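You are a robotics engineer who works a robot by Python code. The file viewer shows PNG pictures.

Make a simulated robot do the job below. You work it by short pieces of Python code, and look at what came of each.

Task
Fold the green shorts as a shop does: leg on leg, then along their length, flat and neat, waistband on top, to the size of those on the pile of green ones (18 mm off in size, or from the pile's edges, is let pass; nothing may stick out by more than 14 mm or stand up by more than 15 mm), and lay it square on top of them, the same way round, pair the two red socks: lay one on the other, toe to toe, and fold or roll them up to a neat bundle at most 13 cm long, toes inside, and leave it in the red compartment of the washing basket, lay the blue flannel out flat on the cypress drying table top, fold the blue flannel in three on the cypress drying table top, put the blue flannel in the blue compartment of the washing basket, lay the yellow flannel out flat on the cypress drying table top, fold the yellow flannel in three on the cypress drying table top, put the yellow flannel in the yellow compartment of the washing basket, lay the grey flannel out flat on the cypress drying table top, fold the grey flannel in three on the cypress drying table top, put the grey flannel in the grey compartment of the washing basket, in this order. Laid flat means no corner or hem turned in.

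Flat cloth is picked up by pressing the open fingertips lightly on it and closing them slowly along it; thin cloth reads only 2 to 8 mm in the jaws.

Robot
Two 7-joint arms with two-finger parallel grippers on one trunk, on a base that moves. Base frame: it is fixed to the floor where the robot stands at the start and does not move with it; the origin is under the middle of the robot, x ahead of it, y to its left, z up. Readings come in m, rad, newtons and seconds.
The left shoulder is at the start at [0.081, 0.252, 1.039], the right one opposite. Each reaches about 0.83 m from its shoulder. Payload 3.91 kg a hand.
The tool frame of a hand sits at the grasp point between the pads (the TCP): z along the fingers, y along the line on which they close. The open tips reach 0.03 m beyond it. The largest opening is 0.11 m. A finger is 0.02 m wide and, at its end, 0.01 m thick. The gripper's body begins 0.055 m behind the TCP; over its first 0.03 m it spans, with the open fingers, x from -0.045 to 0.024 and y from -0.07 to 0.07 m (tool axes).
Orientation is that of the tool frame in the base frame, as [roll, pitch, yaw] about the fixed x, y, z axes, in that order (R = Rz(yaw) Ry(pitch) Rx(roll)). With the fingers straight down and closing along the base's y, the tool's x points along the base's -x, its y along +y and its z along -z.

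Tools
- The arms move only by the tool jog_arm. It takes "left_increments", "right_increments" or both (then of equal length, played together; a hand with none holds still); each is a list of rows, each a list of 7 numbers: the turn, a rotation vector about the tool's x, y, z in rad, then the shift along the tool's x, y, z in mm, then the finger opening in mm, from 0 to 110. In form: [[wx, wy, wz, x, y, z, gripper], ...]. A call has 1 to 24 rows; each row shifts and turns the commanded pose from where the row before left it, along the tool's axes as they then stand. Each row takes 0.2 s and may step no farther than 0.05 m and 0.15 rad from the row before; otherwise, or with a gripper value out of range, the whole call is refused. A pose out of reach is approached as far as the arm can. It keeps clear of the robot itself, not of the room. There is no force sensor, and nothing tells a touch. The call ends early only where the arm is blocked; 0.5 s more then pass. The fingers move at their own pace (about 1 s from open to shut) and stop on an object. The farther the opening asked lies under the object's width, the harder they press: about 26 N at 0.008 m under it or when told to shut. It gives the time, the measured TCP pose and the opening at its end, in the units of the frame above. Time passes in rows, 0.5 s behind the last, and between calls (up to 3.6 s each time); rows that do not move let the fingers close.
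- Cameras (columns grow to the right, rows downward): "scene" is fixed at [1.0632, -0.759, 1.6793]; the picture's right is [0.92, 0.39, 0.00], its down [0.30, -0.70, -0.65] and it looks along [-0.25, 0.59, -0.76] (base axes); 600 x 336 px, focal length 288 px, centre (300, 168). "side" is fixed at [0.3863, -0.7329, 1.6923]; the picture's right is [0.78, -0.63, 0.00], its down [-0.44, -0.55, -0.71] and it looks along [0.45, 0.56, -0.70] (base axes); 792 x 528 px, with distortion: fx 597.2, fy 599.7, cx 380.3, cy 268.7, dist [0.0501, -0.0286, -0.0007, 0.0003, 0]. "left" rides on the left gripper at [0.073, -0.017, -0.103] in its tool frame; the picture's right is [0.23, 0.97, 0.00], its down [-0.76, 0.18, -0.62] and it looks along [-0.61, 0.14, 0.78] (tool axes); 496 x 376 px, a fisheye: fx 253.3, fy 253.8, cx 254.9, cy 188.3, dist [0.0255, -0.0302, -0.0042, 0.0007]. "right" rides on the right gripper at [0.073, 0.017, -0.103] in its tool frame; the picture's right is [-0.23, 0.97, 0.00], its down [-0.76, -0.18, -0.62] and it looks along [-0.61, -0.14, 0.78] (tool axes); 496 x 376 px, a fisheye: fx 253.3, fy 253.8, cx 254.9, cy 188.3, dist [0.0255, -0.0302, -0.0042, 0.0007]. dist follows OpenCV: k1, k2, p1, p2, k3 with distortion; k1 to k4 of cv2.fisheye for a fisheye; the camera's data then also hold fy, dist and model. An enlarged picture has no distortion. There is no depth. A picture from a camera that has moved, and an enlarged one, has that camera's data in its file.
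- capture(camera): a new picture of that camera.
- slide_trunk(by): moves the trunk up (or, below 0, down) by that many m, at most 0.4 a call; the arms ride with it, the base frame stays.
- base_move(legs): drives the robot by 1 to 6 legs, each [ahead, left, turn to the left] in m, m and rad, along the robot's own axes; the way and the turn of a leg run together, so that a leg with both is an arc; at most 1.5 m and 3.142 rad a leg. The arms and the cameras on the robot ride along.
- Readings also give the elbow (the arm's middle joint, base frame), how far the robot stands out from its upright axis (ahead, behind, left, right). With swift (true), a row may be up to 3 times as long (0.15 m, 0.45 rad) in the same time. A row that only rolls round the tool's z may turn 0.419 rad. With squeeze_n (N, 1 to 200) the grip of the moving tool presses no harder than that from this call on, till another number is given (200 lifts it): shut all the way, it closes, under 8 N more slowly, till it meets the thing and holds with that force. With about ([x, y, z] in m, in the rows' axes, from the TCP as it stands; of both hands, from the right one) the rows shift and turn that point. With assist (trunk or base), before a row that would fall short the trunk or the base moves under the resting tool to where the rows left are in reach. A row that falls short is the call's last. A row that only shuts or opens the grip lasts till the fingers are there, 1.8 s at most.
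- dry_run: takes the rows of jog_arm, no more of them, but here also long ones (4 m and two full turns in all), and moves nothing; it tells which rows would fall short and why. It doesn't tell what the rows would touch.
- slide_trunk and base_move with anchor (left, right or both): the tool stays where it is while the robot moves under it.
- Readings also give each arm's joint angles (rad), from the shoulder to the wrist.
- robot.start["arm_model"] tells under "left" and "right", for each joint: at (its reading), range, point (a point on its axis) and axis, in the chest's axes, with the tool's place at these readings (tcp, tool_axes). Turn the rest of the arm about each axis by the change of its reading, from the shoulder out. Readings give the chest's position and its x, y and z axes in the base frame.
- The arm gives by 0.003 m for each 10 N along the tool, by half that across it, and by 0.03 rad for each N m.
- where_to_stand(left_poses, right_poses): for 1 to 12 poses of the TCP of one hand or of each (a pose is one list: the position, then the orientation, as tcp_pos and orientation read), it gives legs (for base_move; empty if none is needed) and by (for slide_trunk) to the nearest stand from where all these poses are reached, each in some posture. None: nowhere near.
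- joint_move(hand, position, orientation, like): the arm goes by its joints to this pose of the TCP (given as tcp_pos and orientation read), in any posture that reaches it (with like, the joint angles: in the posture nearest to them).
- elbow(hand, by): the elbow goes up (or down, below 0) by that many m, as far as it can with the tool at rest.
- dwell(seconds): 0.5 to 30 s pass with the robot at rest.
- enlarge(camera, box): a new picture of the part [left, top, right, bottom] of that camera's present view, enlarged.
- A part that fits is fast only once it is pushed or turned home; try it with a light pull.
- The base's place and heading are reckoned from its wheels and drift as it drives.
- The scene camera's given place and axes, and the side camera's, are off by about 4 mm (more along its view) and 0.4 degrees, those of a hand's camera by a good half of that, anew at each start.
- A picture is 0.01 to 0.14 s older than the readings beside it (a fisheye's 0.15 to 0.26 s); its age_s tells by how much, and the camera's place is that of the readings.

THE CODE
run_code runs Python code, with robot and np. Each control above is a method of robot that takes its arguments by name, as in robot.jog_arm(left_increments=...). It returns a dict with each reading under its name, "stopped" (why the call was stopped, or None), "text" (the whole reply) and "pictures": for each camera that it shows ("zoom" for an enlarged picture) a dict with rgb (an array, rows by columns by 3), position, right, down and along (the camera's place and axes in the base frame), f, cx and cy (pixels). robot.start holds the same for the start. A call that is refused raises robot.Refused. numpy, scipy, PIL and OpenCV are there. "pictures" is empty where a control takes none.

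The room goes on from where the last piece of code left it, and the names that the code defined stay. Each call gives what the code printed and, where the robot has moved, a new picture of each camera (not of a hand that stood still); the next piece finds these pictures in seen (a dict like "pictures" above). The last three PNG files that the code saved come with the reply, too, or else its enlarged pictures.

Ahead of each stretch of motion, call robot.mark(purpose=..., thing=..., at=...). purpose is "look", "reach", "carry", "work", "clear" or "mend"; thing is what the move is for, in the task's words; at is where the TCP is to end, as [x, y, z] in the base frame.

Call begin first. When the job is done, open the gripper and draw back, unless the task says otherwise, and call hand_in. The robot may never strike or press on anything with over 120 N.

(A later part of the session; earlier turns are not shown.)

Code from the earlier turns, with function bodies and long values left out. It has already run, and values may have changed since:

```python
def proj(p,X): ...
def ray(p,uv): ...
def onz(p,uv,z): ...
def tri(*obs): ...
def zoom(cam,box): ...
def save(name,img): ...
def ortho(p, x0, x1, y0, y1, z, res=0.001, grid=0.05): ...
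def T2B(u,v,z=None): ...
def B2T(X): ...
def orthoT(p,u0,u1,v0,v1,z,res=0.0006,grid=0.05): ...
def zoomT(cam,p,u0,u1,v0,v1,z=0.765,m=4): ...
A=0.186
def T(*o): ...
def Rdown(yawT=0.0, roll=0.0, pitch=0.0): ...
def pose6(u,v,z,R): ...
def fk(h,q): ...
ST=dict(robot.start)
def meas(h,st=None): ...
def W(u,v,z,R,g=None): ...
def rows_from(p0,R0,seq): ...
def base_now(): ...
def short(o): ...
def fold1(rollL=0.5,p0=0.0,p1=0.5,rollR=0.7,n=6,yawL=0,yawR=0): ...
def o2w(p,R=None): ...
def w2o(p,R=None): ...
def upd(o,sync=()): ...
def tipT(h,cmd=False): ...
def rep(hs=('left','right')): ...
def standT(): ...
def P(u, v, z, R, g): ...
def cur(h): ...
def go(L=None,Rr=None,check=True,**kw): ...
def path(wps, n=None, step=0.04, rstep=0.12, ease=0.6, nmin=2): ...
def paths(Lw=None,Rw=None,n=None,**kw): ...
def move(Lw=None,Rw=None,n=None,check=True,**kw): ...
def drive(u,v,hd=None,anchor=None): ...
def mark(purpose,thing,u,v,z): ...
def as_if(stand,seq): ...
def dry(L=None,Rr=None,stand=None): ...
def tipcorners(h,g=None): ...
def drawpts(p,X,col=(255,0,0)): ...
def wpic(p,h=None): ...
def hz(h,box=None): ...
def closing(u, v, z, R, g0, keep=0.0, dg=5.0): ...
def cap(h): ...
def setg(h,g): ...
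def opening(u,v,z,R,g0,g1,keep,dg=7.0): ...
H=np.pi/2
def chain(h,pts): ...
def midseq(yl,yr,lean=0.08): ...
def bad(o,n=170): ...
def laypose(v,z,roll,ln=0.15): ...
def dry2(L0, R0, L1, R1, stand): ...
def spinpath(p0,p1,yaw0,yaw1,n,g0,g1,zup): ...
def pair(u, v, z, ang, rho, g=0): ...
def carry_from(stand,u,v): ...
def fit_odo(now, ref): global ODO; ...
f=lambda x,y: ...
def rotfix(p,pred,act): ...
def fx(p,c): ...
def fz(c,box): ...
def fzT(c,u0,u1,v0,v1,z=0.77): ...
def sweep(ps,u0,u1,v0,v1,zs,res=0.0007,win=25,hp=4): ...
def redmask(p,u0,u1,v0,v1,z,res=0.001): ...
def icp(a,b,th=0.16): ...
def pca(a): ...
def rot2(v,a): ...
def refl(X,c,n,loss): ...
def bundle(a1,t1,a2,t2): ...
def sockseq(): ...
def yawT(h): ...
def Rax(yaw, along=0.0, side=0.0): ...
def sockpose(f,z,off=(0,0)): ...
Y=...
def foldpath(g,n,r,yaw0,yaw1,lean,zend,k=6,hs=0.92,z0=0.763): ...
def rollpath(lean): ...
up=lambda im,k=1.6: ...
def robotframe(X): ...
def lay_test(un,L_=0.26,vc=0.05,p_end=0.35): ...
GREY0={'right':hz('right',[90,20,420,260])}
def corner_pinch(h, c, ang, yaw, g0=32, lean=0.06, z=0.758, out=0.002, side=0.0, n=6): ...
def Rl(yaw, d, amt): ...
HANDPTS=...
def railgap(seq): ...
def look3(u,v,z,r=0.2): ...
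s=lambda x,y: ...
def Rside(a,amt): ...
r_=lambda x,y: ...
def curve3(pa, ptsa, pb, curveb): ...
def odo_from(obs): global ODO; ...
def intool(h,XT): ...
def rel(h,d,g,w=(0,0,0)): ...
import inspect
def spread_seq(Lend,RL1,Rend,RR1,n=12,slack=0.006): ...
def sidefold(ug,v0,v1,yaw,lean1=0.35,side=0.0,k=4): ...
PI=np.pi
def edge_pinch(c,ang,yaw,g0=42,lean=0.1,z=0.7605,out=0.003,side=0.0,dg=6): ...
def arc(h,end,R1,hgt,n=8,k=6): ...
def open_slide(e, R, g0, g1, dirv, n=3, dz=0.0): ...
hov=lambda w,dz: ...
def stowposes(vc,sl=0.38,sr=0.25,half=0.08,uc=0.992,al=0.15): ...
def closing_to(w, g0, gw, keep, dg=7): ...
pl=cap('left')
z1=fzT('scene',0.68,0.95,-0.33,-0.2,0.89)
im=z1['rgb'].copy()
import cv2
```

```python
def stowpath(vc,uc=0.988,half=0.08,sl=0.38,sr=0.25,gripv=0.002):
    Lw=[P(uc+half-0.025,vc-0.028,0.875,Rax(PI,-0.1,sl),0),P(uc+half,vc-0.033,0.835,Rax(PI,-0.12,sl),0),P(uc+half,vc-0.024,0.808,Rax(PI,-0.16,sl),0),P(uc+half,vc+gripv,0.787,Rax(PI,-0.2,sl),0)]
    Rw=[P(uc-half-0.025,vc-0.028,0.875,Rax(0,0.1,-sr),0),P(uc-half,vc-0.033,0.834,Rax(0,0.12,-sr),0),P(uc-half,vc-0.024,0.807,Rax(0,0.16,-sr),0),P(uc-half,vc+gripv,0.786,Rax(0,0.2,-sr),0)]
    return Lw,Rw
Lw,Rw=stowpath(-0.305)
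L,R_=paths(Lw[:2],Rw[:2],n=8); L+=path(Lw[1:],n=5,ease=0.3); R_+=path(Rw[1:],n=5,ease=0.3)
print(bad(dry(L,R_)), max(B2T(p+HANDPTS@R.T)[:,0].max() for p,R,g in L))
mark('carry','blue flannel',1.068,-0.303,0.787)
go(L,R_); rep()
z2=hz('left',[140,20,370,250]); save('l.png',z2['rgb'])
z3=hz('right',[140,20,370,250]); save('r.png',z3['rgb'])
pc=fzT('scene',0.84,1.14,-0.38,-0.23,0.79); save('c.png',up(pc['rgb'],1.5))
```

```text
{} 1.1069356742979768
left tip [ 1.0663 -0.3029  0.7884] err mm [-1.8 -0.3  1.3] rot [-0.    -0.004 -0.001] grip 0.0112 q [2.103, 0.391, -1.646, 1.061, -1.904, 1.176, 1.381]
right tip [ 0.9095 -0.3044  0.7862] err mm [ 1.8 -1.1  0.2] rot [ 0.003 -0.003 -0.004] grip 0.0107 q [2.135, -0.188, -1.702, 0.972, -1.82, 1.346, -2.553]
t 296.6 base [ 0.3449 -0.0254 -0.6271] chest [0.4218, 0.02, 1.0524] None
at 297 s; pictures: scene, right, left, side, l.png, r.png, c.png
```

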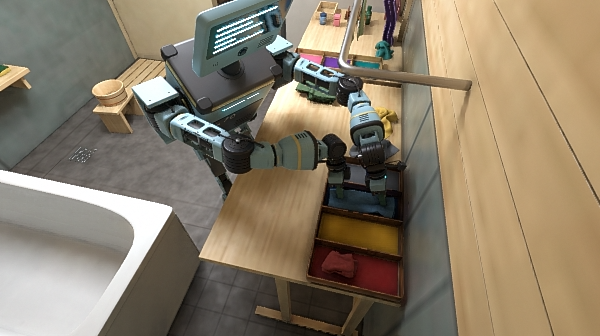

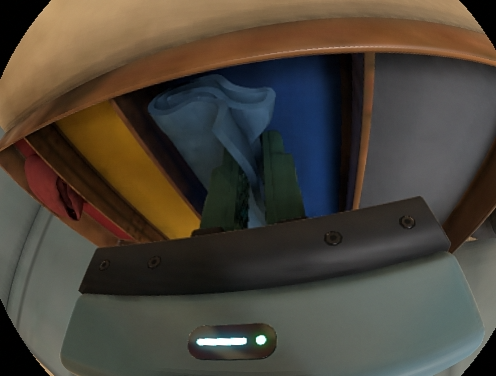

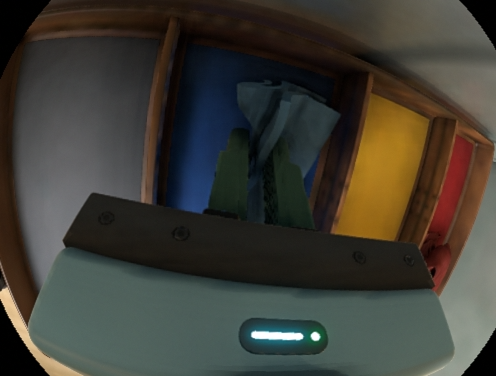

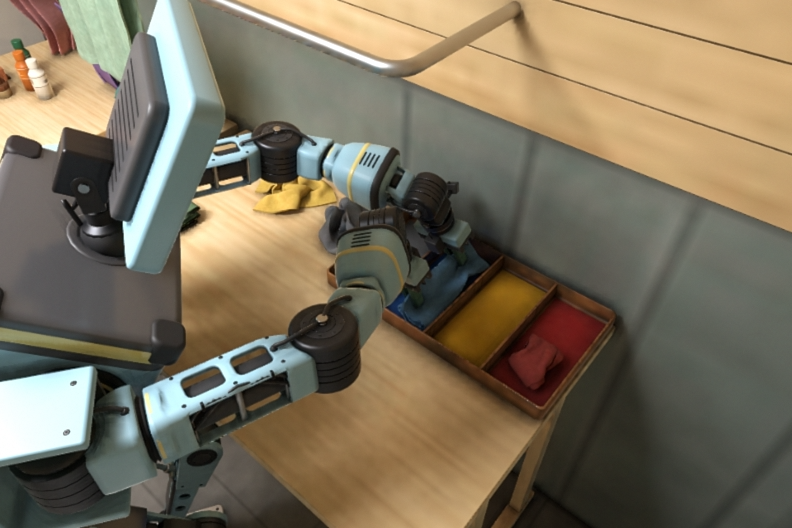

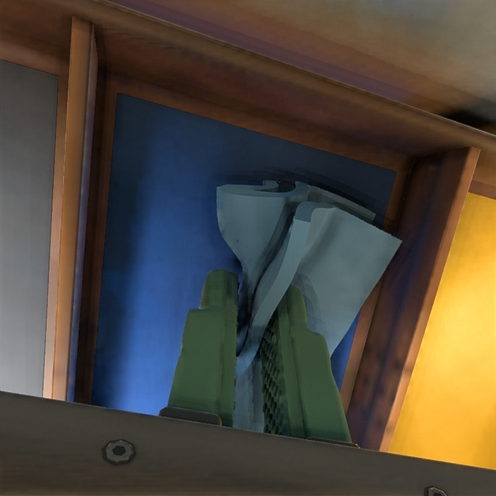

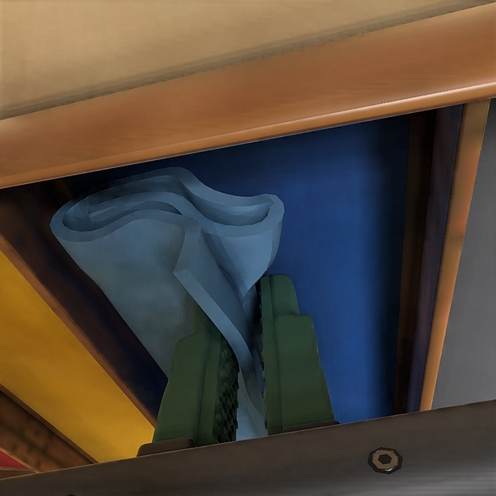

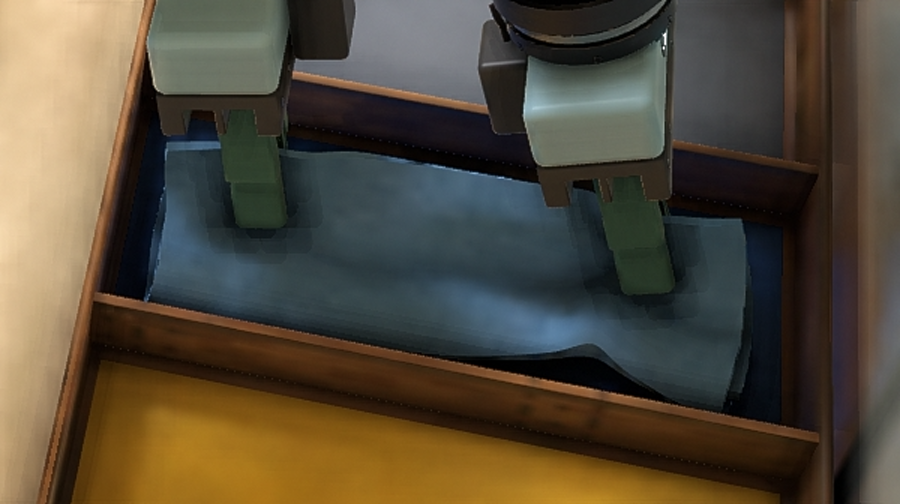

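```python
def release_in(h,n=3):
    e=tipT(h,True); R=cur(h)[1]; out=[]
    for g,dv,dz in ((22,0.004,0.002),(34,0.009,0.006),(46,0.015,0.016)):
        out.append(P(e[0],e[1]+dv,e[2]+dz,R,g))
    return out
L=release_in('left'); R_=release_in('right')
eL=tipT('left',True); eR=tipT('right',True)
L+=path([L[-1],P(eL[0]-0.012,eL[1]+0.03,0.835,cur('left')[1],52),P(eL[0]-0.04,eL[1]+0.055,0.885,Rax(PI-0.15,-0.25,0.38),52)],n=5,ease=0.3)
R_+=path([R_[-1],P(eR[0]-0.008,eR[1]+0.03,0.835,cur('right')[1],52),P(eR[0]-0.05,eR[1]+0.035,0.885,Rax(0,0.1,-0.25),52)],n=5,ease=0.3)
mark('clear','blue flannel',eL[0]-0.04,eL[1]+0.055,0.885)
go(L,R_); rep()
pc=fzT('scene',0.84,1.14,-0.38,-0.23,0.79); save('c.png',up(pc['rgb'],1.5))
pl=cap('left'); save('l.png',up(pl['rgb'])); pr=cap('right'); save('r.png',up(pr['rgb']))
```

```text
left tip [ 1.0274 -0.2477  0.887 ] err mm [-0.6  0.   2.1] rot [0.002 0.001 0.002] grip 0.0525 q [2.265, 0.672, -1.6, 1.501, -1.798, 1.278, 1.346]
right tip [ 0.8575 -0.2679  0.8855] err mm [-0.6 -0.1  0.5] rot [-0.    -0.001 -0.   ] grip 0.0516 q [2.286, -0.051, -1.557, 1.312, -1.693, 1.496, -2.396]
t 298.7 base [ 0.3448 -0.0255 -0.6271] chest [0.4237, 0.0208, 1.0499] None
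at 299 s; pictures: scene, right, left, side, c.png, l.png, r.png
```

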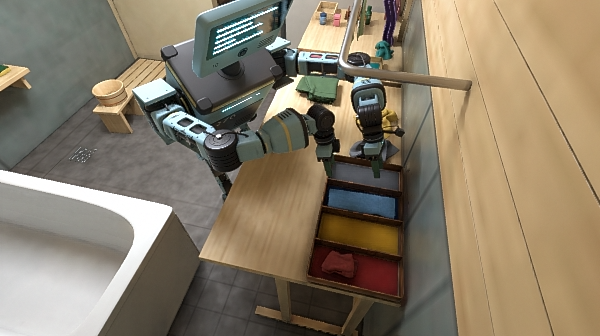

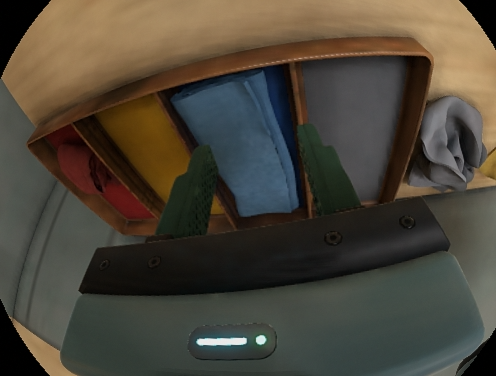

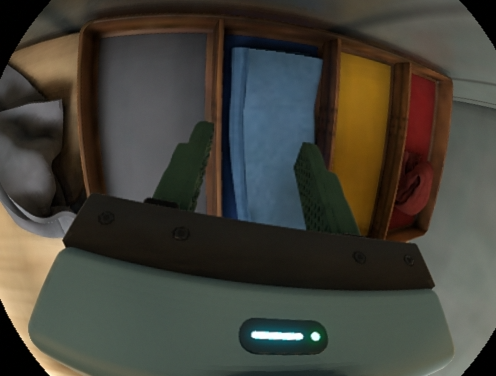

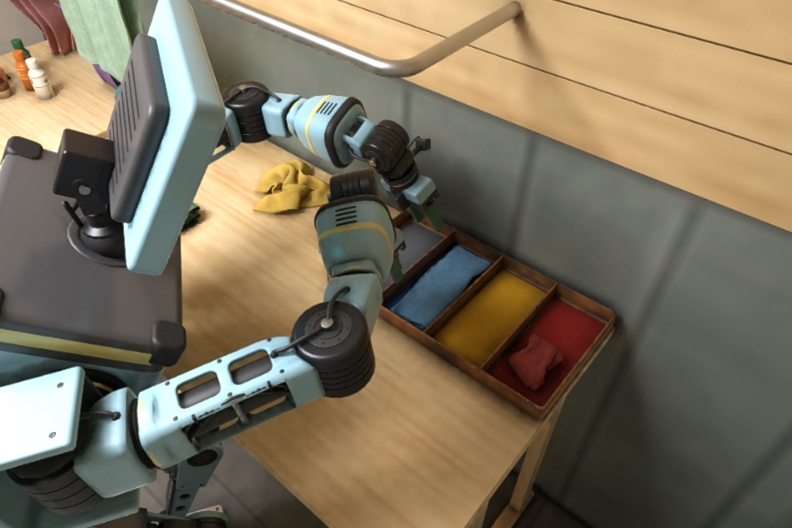

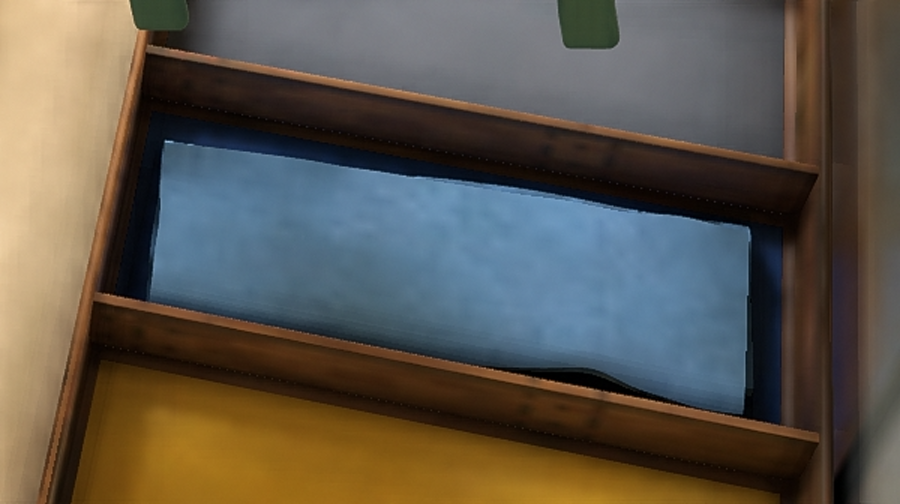

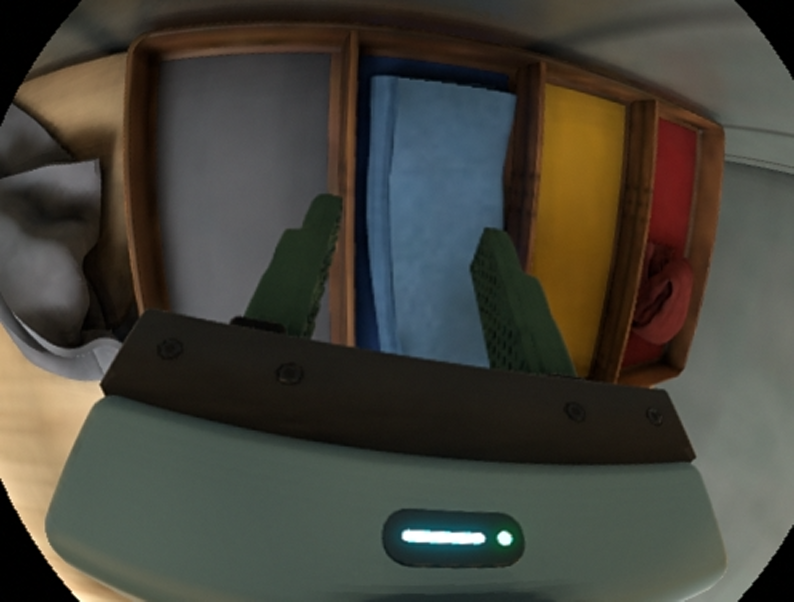

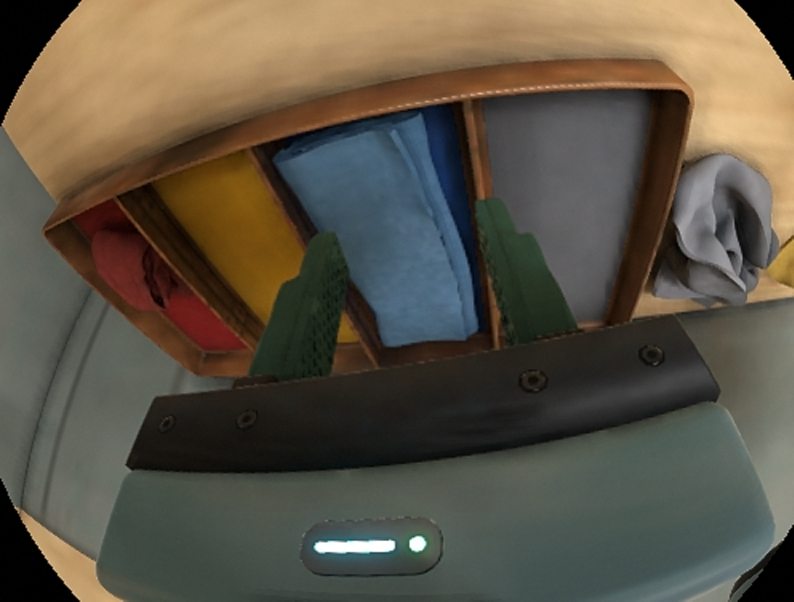

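```python
ps=fzT('side',0.89,1.13,0.05,0.30,0.78); save('s.png',up(ps['rgb'],1.3))
pc=fzT('scene',0.88,1.14,0.04,0.31,0.78); save('c.png',up(pc['rgb'],1.6))
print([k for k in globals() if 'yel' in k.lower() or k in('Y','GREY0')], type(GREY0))
import os; print(sorted(os.listdir('.'))[:60])
```

```text
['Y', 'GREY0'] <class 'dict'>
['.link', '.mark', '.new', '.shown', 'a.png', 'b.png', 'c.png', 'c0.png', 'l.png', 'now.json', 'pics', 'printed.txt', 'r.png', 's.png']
at 299 s; pictures: s.png, c.png
```

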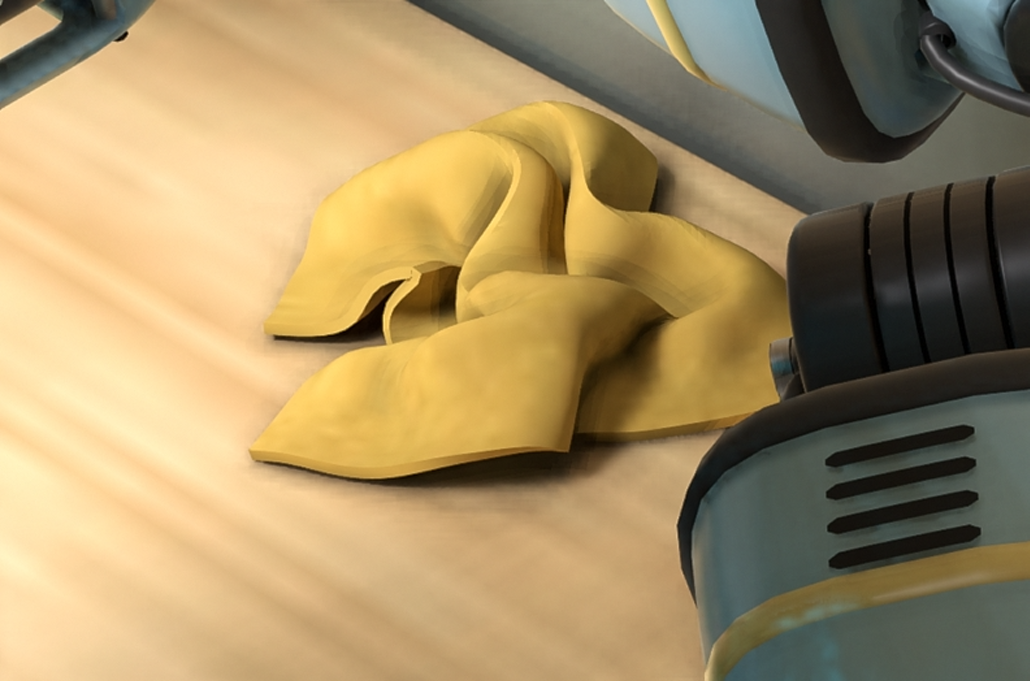

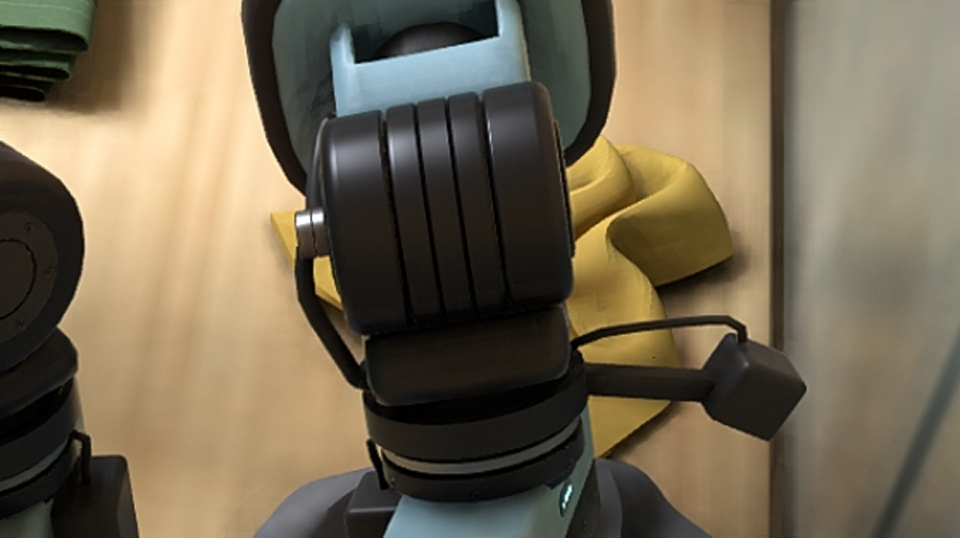

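```python
save('s.png',orthoT(ps,0.87,1.14,0.03,0.32,0.768,res=0.0004))
sd=fz('side',[0,0,264,176]); save('a.png',sd['rgb'])
for px in [(455,240),(440,120),(410,0),(300,200)]:
    v_=ray(sd,px)[0]; o_=B2T(sd['position']); d_=B2T(sd['position']+v_)-o_; t_=(0.858-o_[0])/d_[0]; print(px,(o_+t_*d_).round(3))
print(type(Y), GREY0.keys())
save('b.png',up(GREY0['rgb'],1.3))
```

```text
(455, 240) [0.858 0.418 1.047]
(440, 120) [0.858 0.39  1.147]
(410, 0) [0.858 0.385 1.231]
(300, 200) [0.858 0.663 1.001]
<class 'numpy.ndarray'> dict_keys(['right'])
Traceback (most recent call last):
  File "code133", line 6, in <module>
    save('b.png',up(GREY0['rgb'],1.3))
                    ~~~~~^^^^^^^
KeyError: 'rgb'
at 299 s; pictures: s.png, a.png
```

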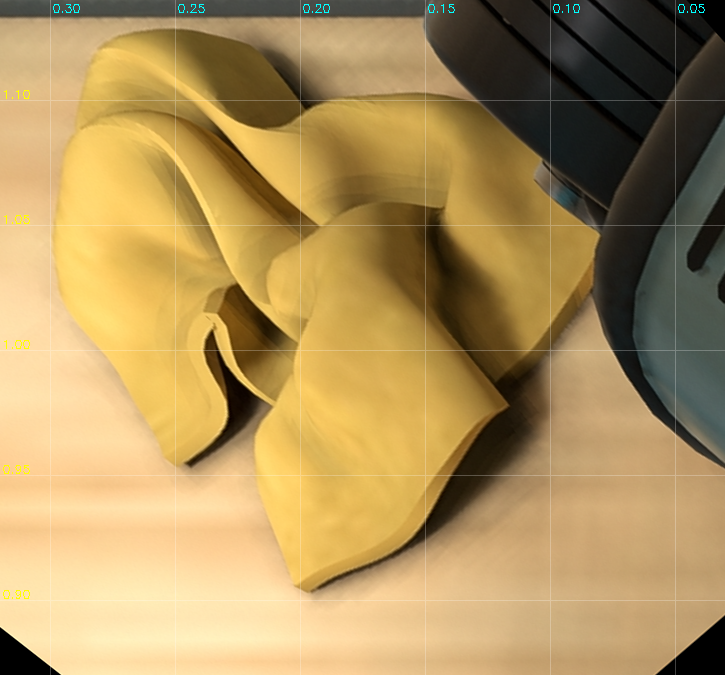

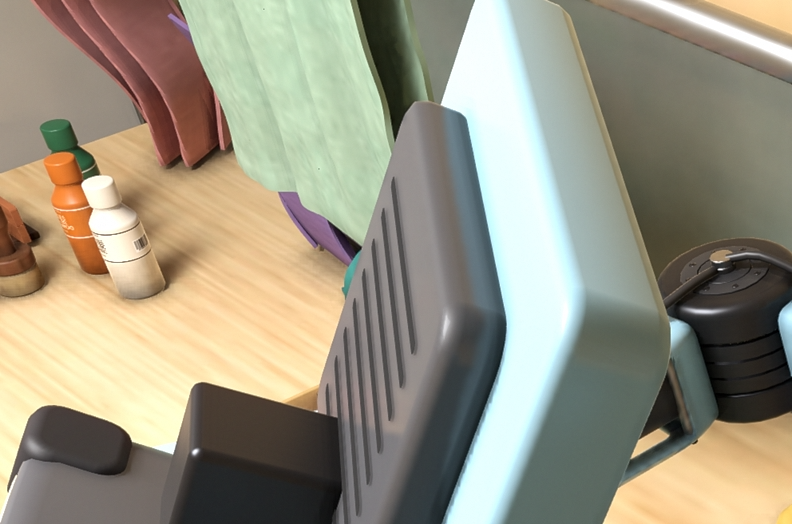

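```python
sc=fz('scene',[310,0,417,60]); save('c.png',up(sc['rgb'],1.5))
for px in [(280,192),(360,250),(430,100),(388,160)]:
    v_=ray(sd,px)[0]; o_=B2T(sd['position']); d_=B2T(sd['position']+v_)-o_
    for uu in (0.858,0.95,1.05):
        t_=(uu-o_[0])/d_[0]; X=o_+t_*d_; print(px,X.round(3),(proj(sc,T2B(*X))*1.5).round(0))
```

```text
(280, 192) [0.858 0.697 0.998] [420. 195.]
(280, 192) [0.95  0.92  0.893] [553. 224.]
(280, 192) [1.05  1.162 0.78 ] [666. 248.]
(360, 250) [0.858 0.583 0.983] [400. 297.]
(360, 250) [0.95  0.789 0.877] [538. 328.]
(360, 250) [1.05  1.012 0.762] [655. 355.]
(430, 100) [0.858 0.396 1.16 ] [415. 118.]
(430, 100) [0.95  0.574 1.08 ] [582. 153.]
(430, 100) [1.05  0.768 0.993] [725. 182.]
(388, 160) [0.858 0.486 1.089] [411. 187.]
(388, 160) [0.95  0.678 0.999] [563. 219.]
(388, 160) [1.05  0.886 0.9  ] [694. 247.]
at 299 s; pictures: c.png
```

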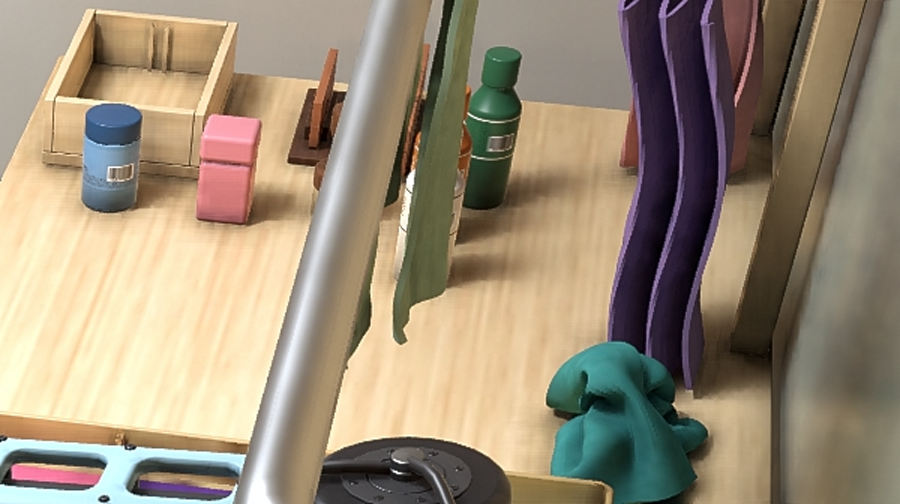

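```python
rep()
C1=(0.905,0.198); C2=(0.953,0.247)
a1=np.radians(-20); a2=np.radians(-5)
def ypick(sr=-0.25,sl=0.0,lr=0.1,ll=0.1):
    Rw,Rc=edge_pinch(C1,a1,a1-H,g0=46,lean=lr,z=0.762,side=-sr)
    Lw,Lc=edge_pinch(C2,a2,a2+H,g0=46,lean=ll,z=0.7605,side=sl)
    return Lw,Lc,Rw,Rc
Lwait=P(0.68,0.32,0.95,Rl(H,2.4,0.2),46)
Rpull=P(0.81,0.05,0.81,Rl(-H-0.2,-2.2,0.3),0)
for st in [(0.26,0.09,0.08),(0.30,0.12,0.0),(0.33,0.10,0.05),(0.35,0.12,0.0),(0.35,0.08,0.1)]:
    Lw,Lc,Rw,Rc=ypick()
    Rs=[hov(Rw[0],0.08)]+Rw+[Rc[-1],Rpull,Rpull,Rpull,Rpull]; Ls=[Lwait]*5+[hov(Lw[0],0.05),Lw[1],Lc[-1]]
    print(st,bad(dry(Ls,Rs,stand=st),150))
```

```text
left tip [ 1.0274 -0.2477  0.887 ] err mm [-0.6  0.   2.1] rot [0.002 0.001 0.002] grip 0.0525 q [2.265, 0.672, -1.6, 1.501, -1.798, 1.278, 1.346]
right tip [ 0.8575 -0.2679  0.8855] err mm [-0.6 -0.1  0.5] rot [-0.    -0.001 -0.   ] grip 0.0516 q [2.286, -0.051, -1.557, 1.312, -1.693, 1.496, -2.396]
t 298.7 base [ 0.3448 -0.0255 -0.6271] chest [0.4237, 0.0208, 1.0499] None
(0.26, 0.09, 0.08) {'left ': 'row 8 (row 8: the arm is stretched; short by 0.02 m and 0.0 rad; the last pose is in reach with the trunk moved by -0.1 m; with assist the robot looks'}
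(0.3, 0.12, 0.0) {}
(0.33, 0.1, 0.05) {}
(0.35, 0.12, 0.0) {'left ': 'row 1, 2, 3, 4, 5 (row 1: joint 4 at its end (1 is at the shoulder); short by 0.005 m and 0.017 rad; the last pose is in reach with the trunk moved by'}
(0.35, 0.08, 0.1) {}
at 299 s; pictures: scene, side
```

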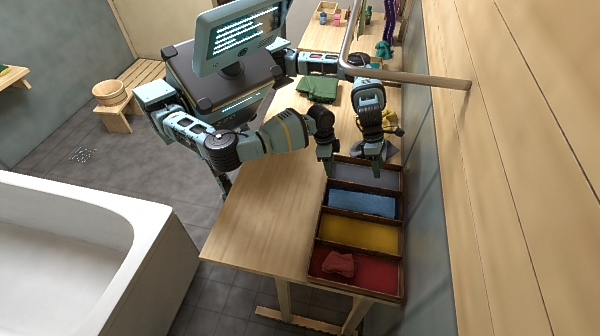

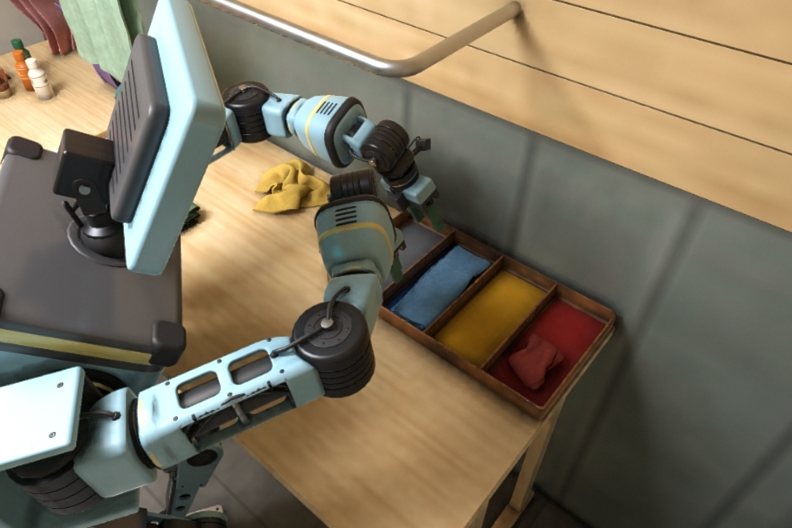

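```python
S1=(0.30,0.11,0.03)
def prepose(stand,w):
    p,R,g=as_if(stand,[w])[0]; return o2w(p,R)+(g,)
def ypick():
    Rw,Rc=edge_pinch(C1,a1,a1+H,g0=46,lean=0.1,z=0.762,side=-0.2)
    Lw,Lc=edge_pinch(C2,a2,a2+3*H,g0=46,lean=0.1,z=0.7605,side=0.05)
    return Lw,Lc,Rw,Rc
Lw,Lc,Rw,Rc=ypick()
Lwait=P(0.75,0.28,0.92,Rax(3*H-0.2,0,0),46)
Rh=P(0.885,0.17,0.875,Rw[0][1],46)
Rpull=P(0.84,0.09,0.81,Rax(H-0.45,0.15,-0.3),0)
Rs=[Rh]+Rw+[Rc[-1],Rpull,Rpull,Rpull,Rpull]; Ls=[Lwait]*5+[hov(Lw[0],0.05),Lw[1],Lc[-1]]
print(bad(dry(Ls,Rs,stand=S1),200))
pL=prepose(S1,Lwait); pR=prepose(S1,Rh)
print(B2T(pL[0]+0.03*pL[1][:,2]),B2T(pR[0]+0.03*pR[1][:,2]))
L,R_=paths([pL],[pR]); print(len(L),bad(dry(L,R_)))
```

```text
{'right': 'row 1, 2, 3, 4, 5 (row 1: joint 7 at its end (1 is at the shoulder); short by 0.01 m and 0.07 rad; another posture of the arm reaches the last pose; with assist the robot looks for a place from which '}
[ 0.8049 -0.1657  0.92  ] [ 0.8446 -0.3353  0.875 ]
10 {'right': 'row 9 (row 9: joint 7 at its end (1 is at the shoulder); short by 0.006 m and 0.052 rad; another posture of the arm reaches the last pose; with assist the robot looks for'}
at 299 s; pictures: scene, side
```

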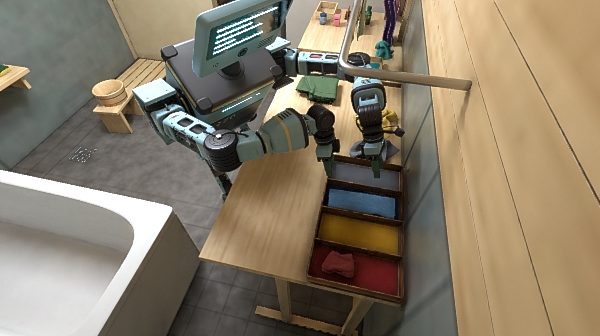

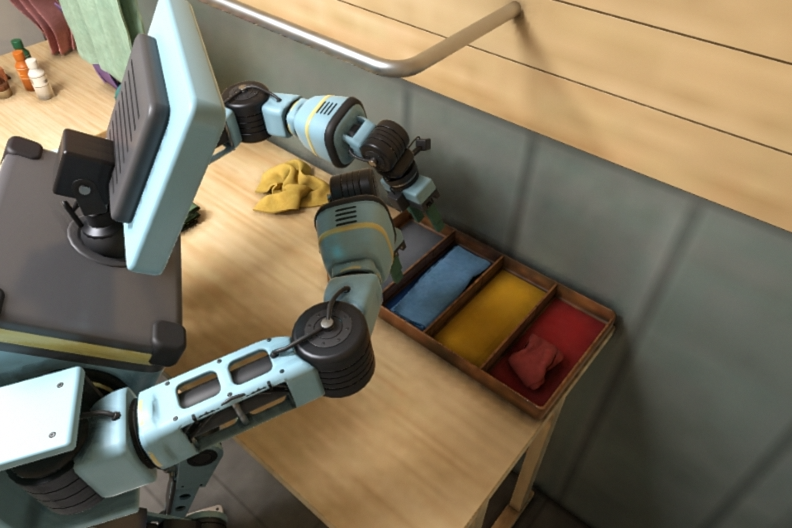

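```python
a1=np.radians(-36)
Lw,Lc,Rw,Rc=ypick()
Rh=P(0.885,0.17,0.875,Rw[0][1],46)
Rpull=P(0.84,0.09,0.81,Rax(H-0.7,0.1,-0.3),0)
Rs=[Rh]+Rw+[Rc[-1],Rpull,Rpull,Rpull,Rpull]; Ls=[Lwait]*5+[hov(Lw[0],0.05),Lw[1],Lc[-1]]
b_=bad(dry(Ls,Rs,stand=S1),200); print(b_)
pL=prepose(S1,Lwait); pR=prepose(S1,Rh)
L,R_=paths([pL],[pR]); b2=bad(dry(L,R_)); print(len(L),b2)
if not b_ and not b2:
    mark('reach','yellow flannel',0.885,0.17,0.875)
    go(L,R_); drive(*S1); rep(); print(B2T(o2w(np.array(ST['left_elbow']),np.eye(3))[0]))
    pc=fzT('scene',0.86,1.14,0.04,0.31,0.78); save('c.png',up(pc['rgb'],1.6))
    pl=cap('left'); pr=cap('right'); save('l.png',up(pl['rgb'])); save('r.png',up(pr['rgb']))
```

```text
{}
10 {}
left tip [0.7475 0.2806 0.922 ] err mm [0. 0. 0.] rot [0. 0. 0.] grip 0.0462 q [2.389, 0.698, -1.532, 1.991, -1.33, 1.667, 2.648]
right tip [0.8842 0.1715 0.875 ] err mm [0. 0. 0.] rot [0. 0. 0.] grip 0.0467 q [2.25, 0.113, -1.548, 1.347, -1.651, 1.463, -2.812]
t 303.9 base [0.3002 0.1119 0.0289] chest [0.3468, 0.1824, 1.051] None
[0.6326 0.5634 1.1028]
at 304 s; pictures: scene, right, left, side, c.png, l.png, r.png
```

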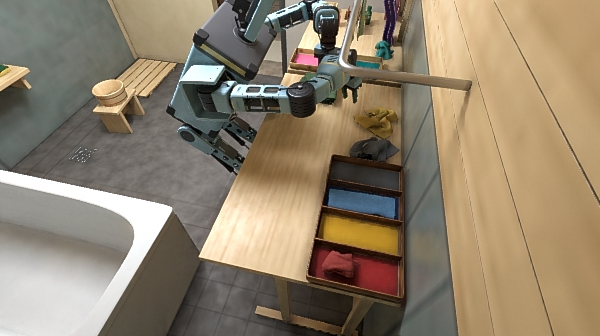

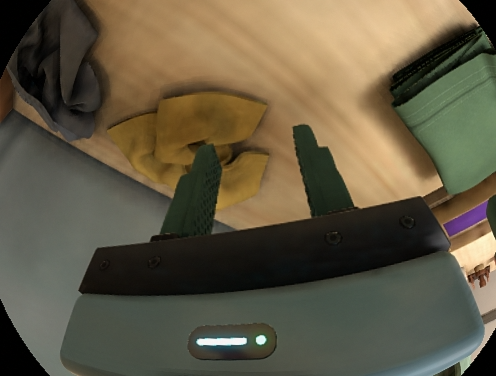

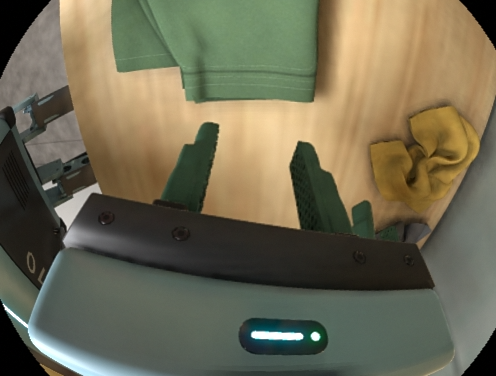

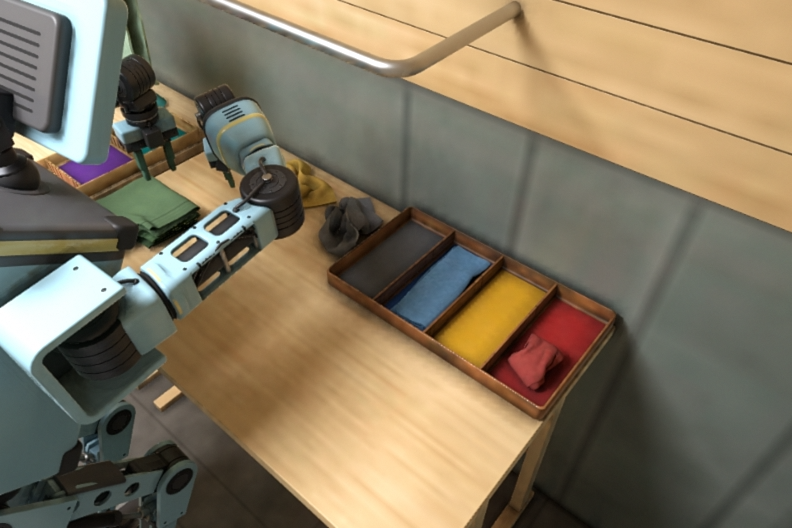

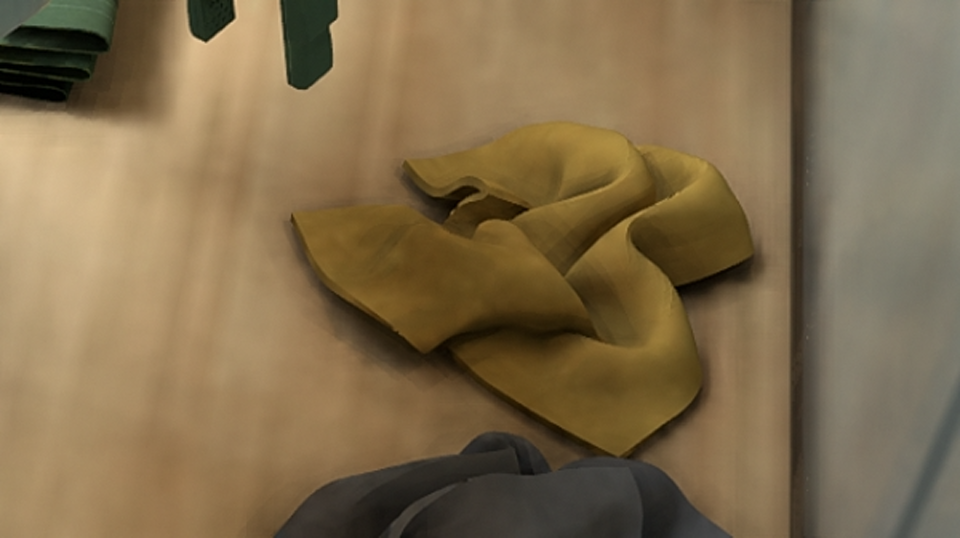

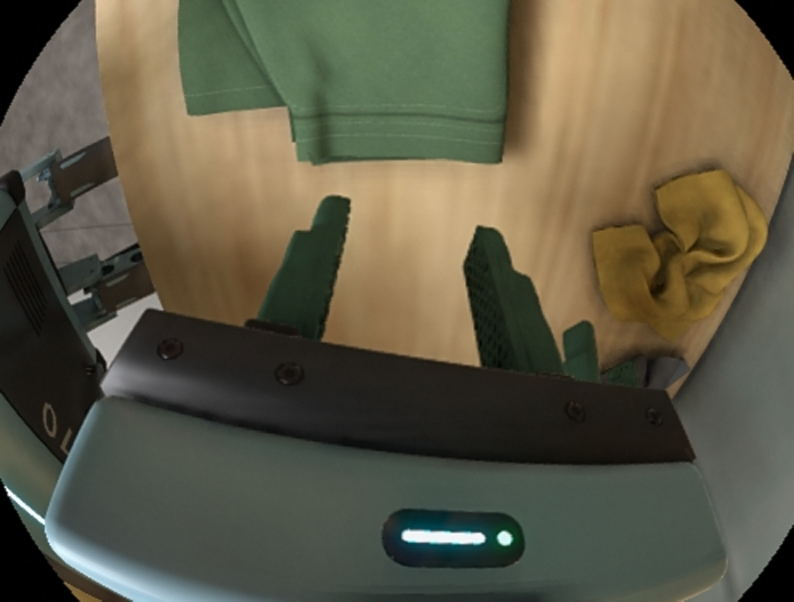

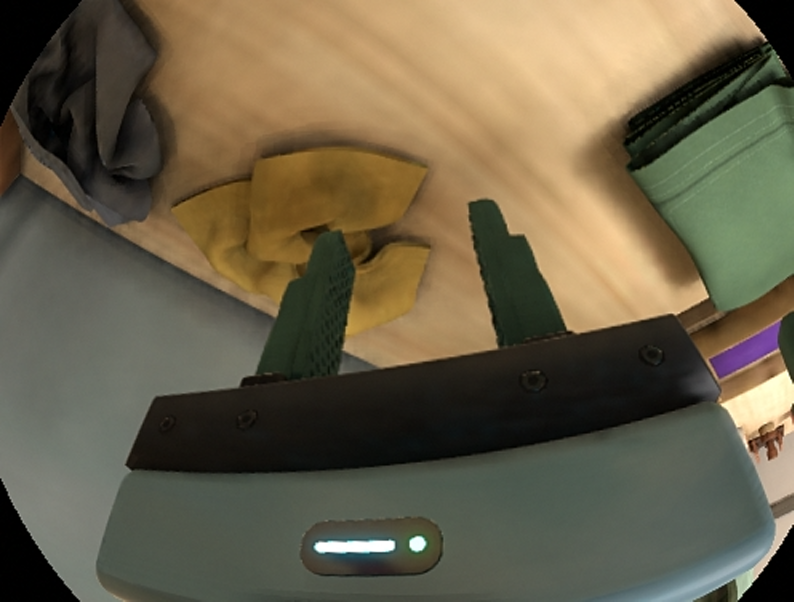

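```python
k_=lambda p,k=1.6:(p[0]/k,p[1]/k)
c1f=T((ps,k_((251,452),1.3)),(pc,k_((293,213)))); c2f=T((ps,k_((265,323),1.3)),(pc,k_((405,161))))
print('fixed',c1f,c2f)
zr=hz('right',[90,70,290,230]); zl=hz('left',[350,85,496,225])
save('r.png',up(zr['rgb'],1.5)); save('l.png',up(zl['rgb'],1.5))
print('hands',T((pl,k_((594,232))),(pr,k_((428,167)))),T((pl,k_((655,189))),(pr,k_((431,246)))))
for p_,q in ((pl,(594,232)),(pr,(428,167))): print(B2T(onz(p_,k_(q),c1f[0][2])))
for p_,q in ((pl,(655,189)),(pr,(431,246))): print(B2T(onz(p_,k_(q),c2f[0][2])))
print(B2T(onz(pr,k_((171,210)),0.766)),B2T(onz(pc,k_((622,455)),0.766)))
```

```text
fixed (array([0.9075, 0.2034, 0.7644]), [0.0005, 0.0005]) (array([0.9562, 0.2516, 0.7679]), [0.0015, 0.0015])
hands (array([0.9145, 0.2021, 0.7577]), [0.001, 0.001]) (array([0.9639, 0.2512, 0.7594]), [0.0003, 0.0003])
[0.9118 0.2055 0.7644]
[0.9101 0.1991 0.7644]
[0.958  0.2542 0.7679]
[0.9576 0.2458 0.7679]
[1.066  0.0673 0.766 ] [1.066  0.0669 0.766 ]
at 304 s; pictures: r.png, l.png
```

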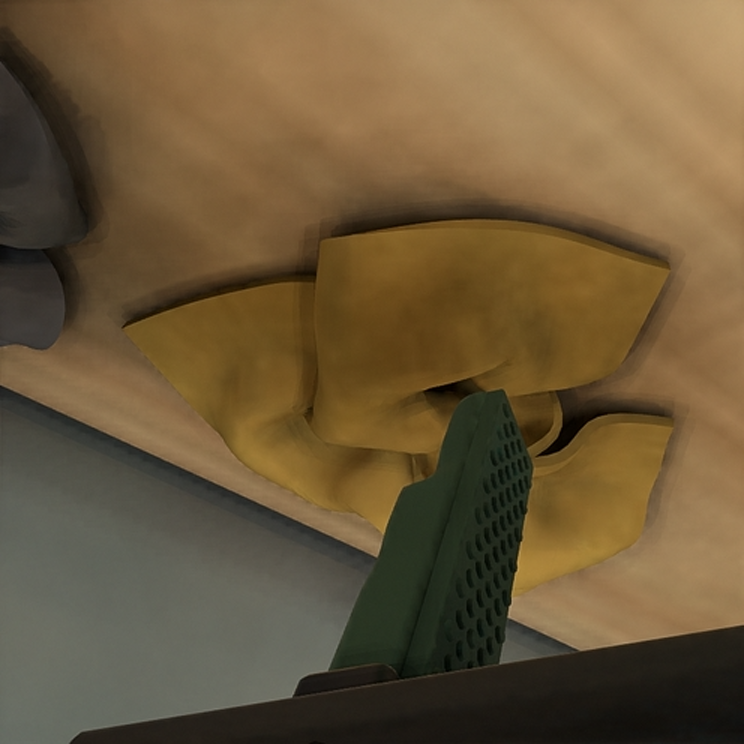

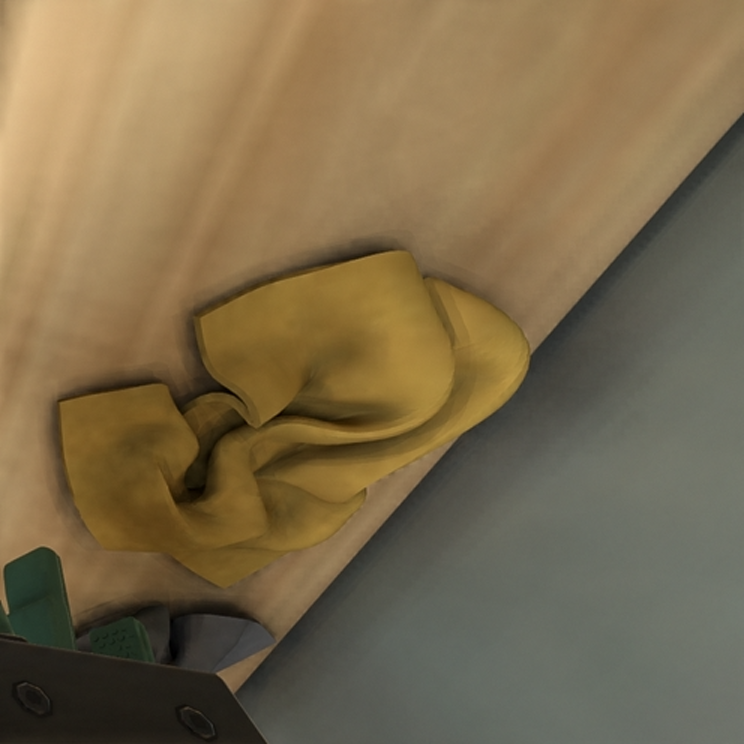

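```python
C1=(0.910,0.201); C2=(0.958,0.250); a1=np.radians(-33)
Rw,Rc=edge_pinch(C1,a1,a1+H,g0=46,lean=0.1,z=0.7615,side=-0.12,out=0.004)
Rs=path([cur('right'),hov(Rw[0],0.012),Rw[1]],n=6)
print(bad(dry(None,Rs+Rc)))
mark('reach','yellow flannel',0.925,0.19,0.7615)
go(None,Rs+Rc); rep()
zr=hz('right',[150,40,350,230]); save('r.png',up(zr['rgb'],1.3))
pc=fzT('scene',0.86,1.14,0.04,0.31,0.78); save('c.png',up(pc['rgb'],1.6))
zl=hz('left',[350,85,496,225]); save('l.png',up(zl['rgb'],1.3))
```

```text
{'right': 'row 4 (row 4: joint 7 at its end (1 is at the shoulder); short by 0.024 m and 0.035 rad; another posture of the arm reaches the last pose; with assist the robot looks for'}
Traceback (most recent call last):
  File "code139", line 6, in <module>
    go(None,Rs+Rc); rep()
    ~~^^^^^^^^^^^^
  File "code14", line 36, in go
    if bad: raise RuntimeError('dry run: %s'%bad)
            ^^^^^^^^^^^^^^^^^^^^^^^^^^^^^^^^^^^^^
RuntimeError: dry run: {'right hand would fall short': 'row 4 (row 4: joint 7 at its end (1 is at the shoulder); short by 0.024 m and 0.035 rad; another posture of the arm reaches the last pose; with assist the robot looks for a place from which the rows are in reach)'}
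at 304 s; pictures: scene, side
```

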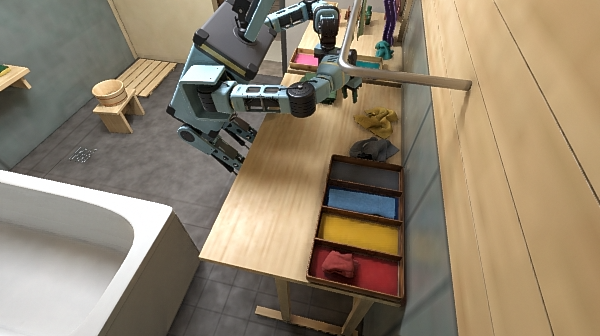

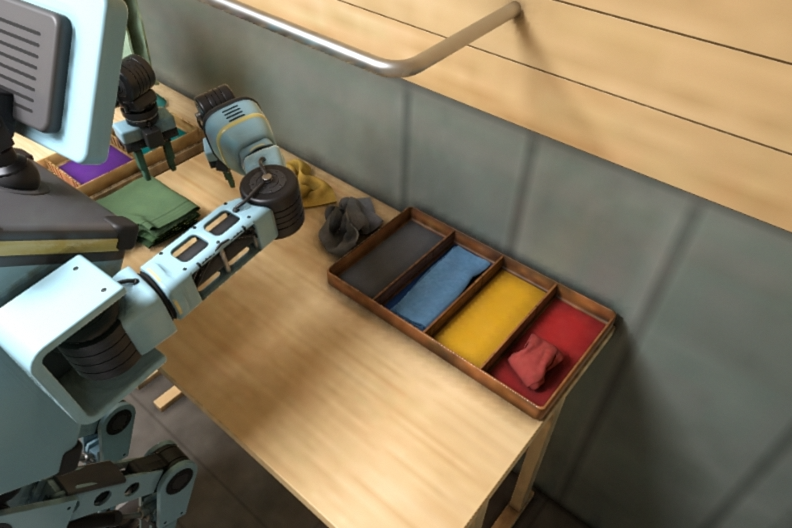

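```python
for deg,sd_ in ((-38,-0.2),(-41,-0.2),(-44,-0.22)):
    a1=np.radians(deg)
    Rw,Rc=edge_pinch((C1[0]-0.001,C1[1]),a1,a1+H,g0=46,lean=0.1,z=0.762,side=sd_,out=0.003)
    Rw=[(w[0]+0.003*np.array([np.cos(a1+H+A),np.sin(a1+H+A),0]),w[1],w[2]) for w in Rw]; Rc=[(w[0]+0.003*np.array([np.cos(a1+H+A),np.sin(a1+H+A),0]),w[1],w[2]) for w in Rc]
    Rs=path([cur('right'),hov(Rw[0],0.012),Rw[1]],n=6)
    b_=bad(dry(None,Rs+Rc)); print(deg,b_)
    if not b_: break
assert not b_
mark('reach','yellow flannel',0.925,0.19,0.762)
go(None,Rs+Rc); rep()
zr=hz('right',[150,40,350,230]); save('r.png',up(zr['rgb'],1.3))
pc=fzT('scene',0.86,1.14,0.04,0.31,0.78); save('c.png',up(pc['rgb'],1.6))
zl=hz('left',[350,85,496,225]); save('l.png',up(zl['rgb'],1.3))
```

```text
-38 {}
left tip [0.7475 0.2806 0.922 ] err mm [0. 0. 0.] rot [0.001 0.    0.001] grip 0.0462 q [2.389, 0.698, -1.532, 1.991, -1.33, 1.667, 2.648]
right tip [0.9439 0.1778 0.7653] err mm [ 0.8 -0.1  1.2] rot [ 0.003 -0.004  0.001] grip 0.0041 q [2.073, -0.019, -1.632, 0.979, -1.737, 1.288, -2.991]
t 307.8 base [0.3002 0.112  0.0289] chest [0.3468, 0.1823, 1.051] None
at 308 s; pictures: scene, right, side, r.png, c.png, l.png
```

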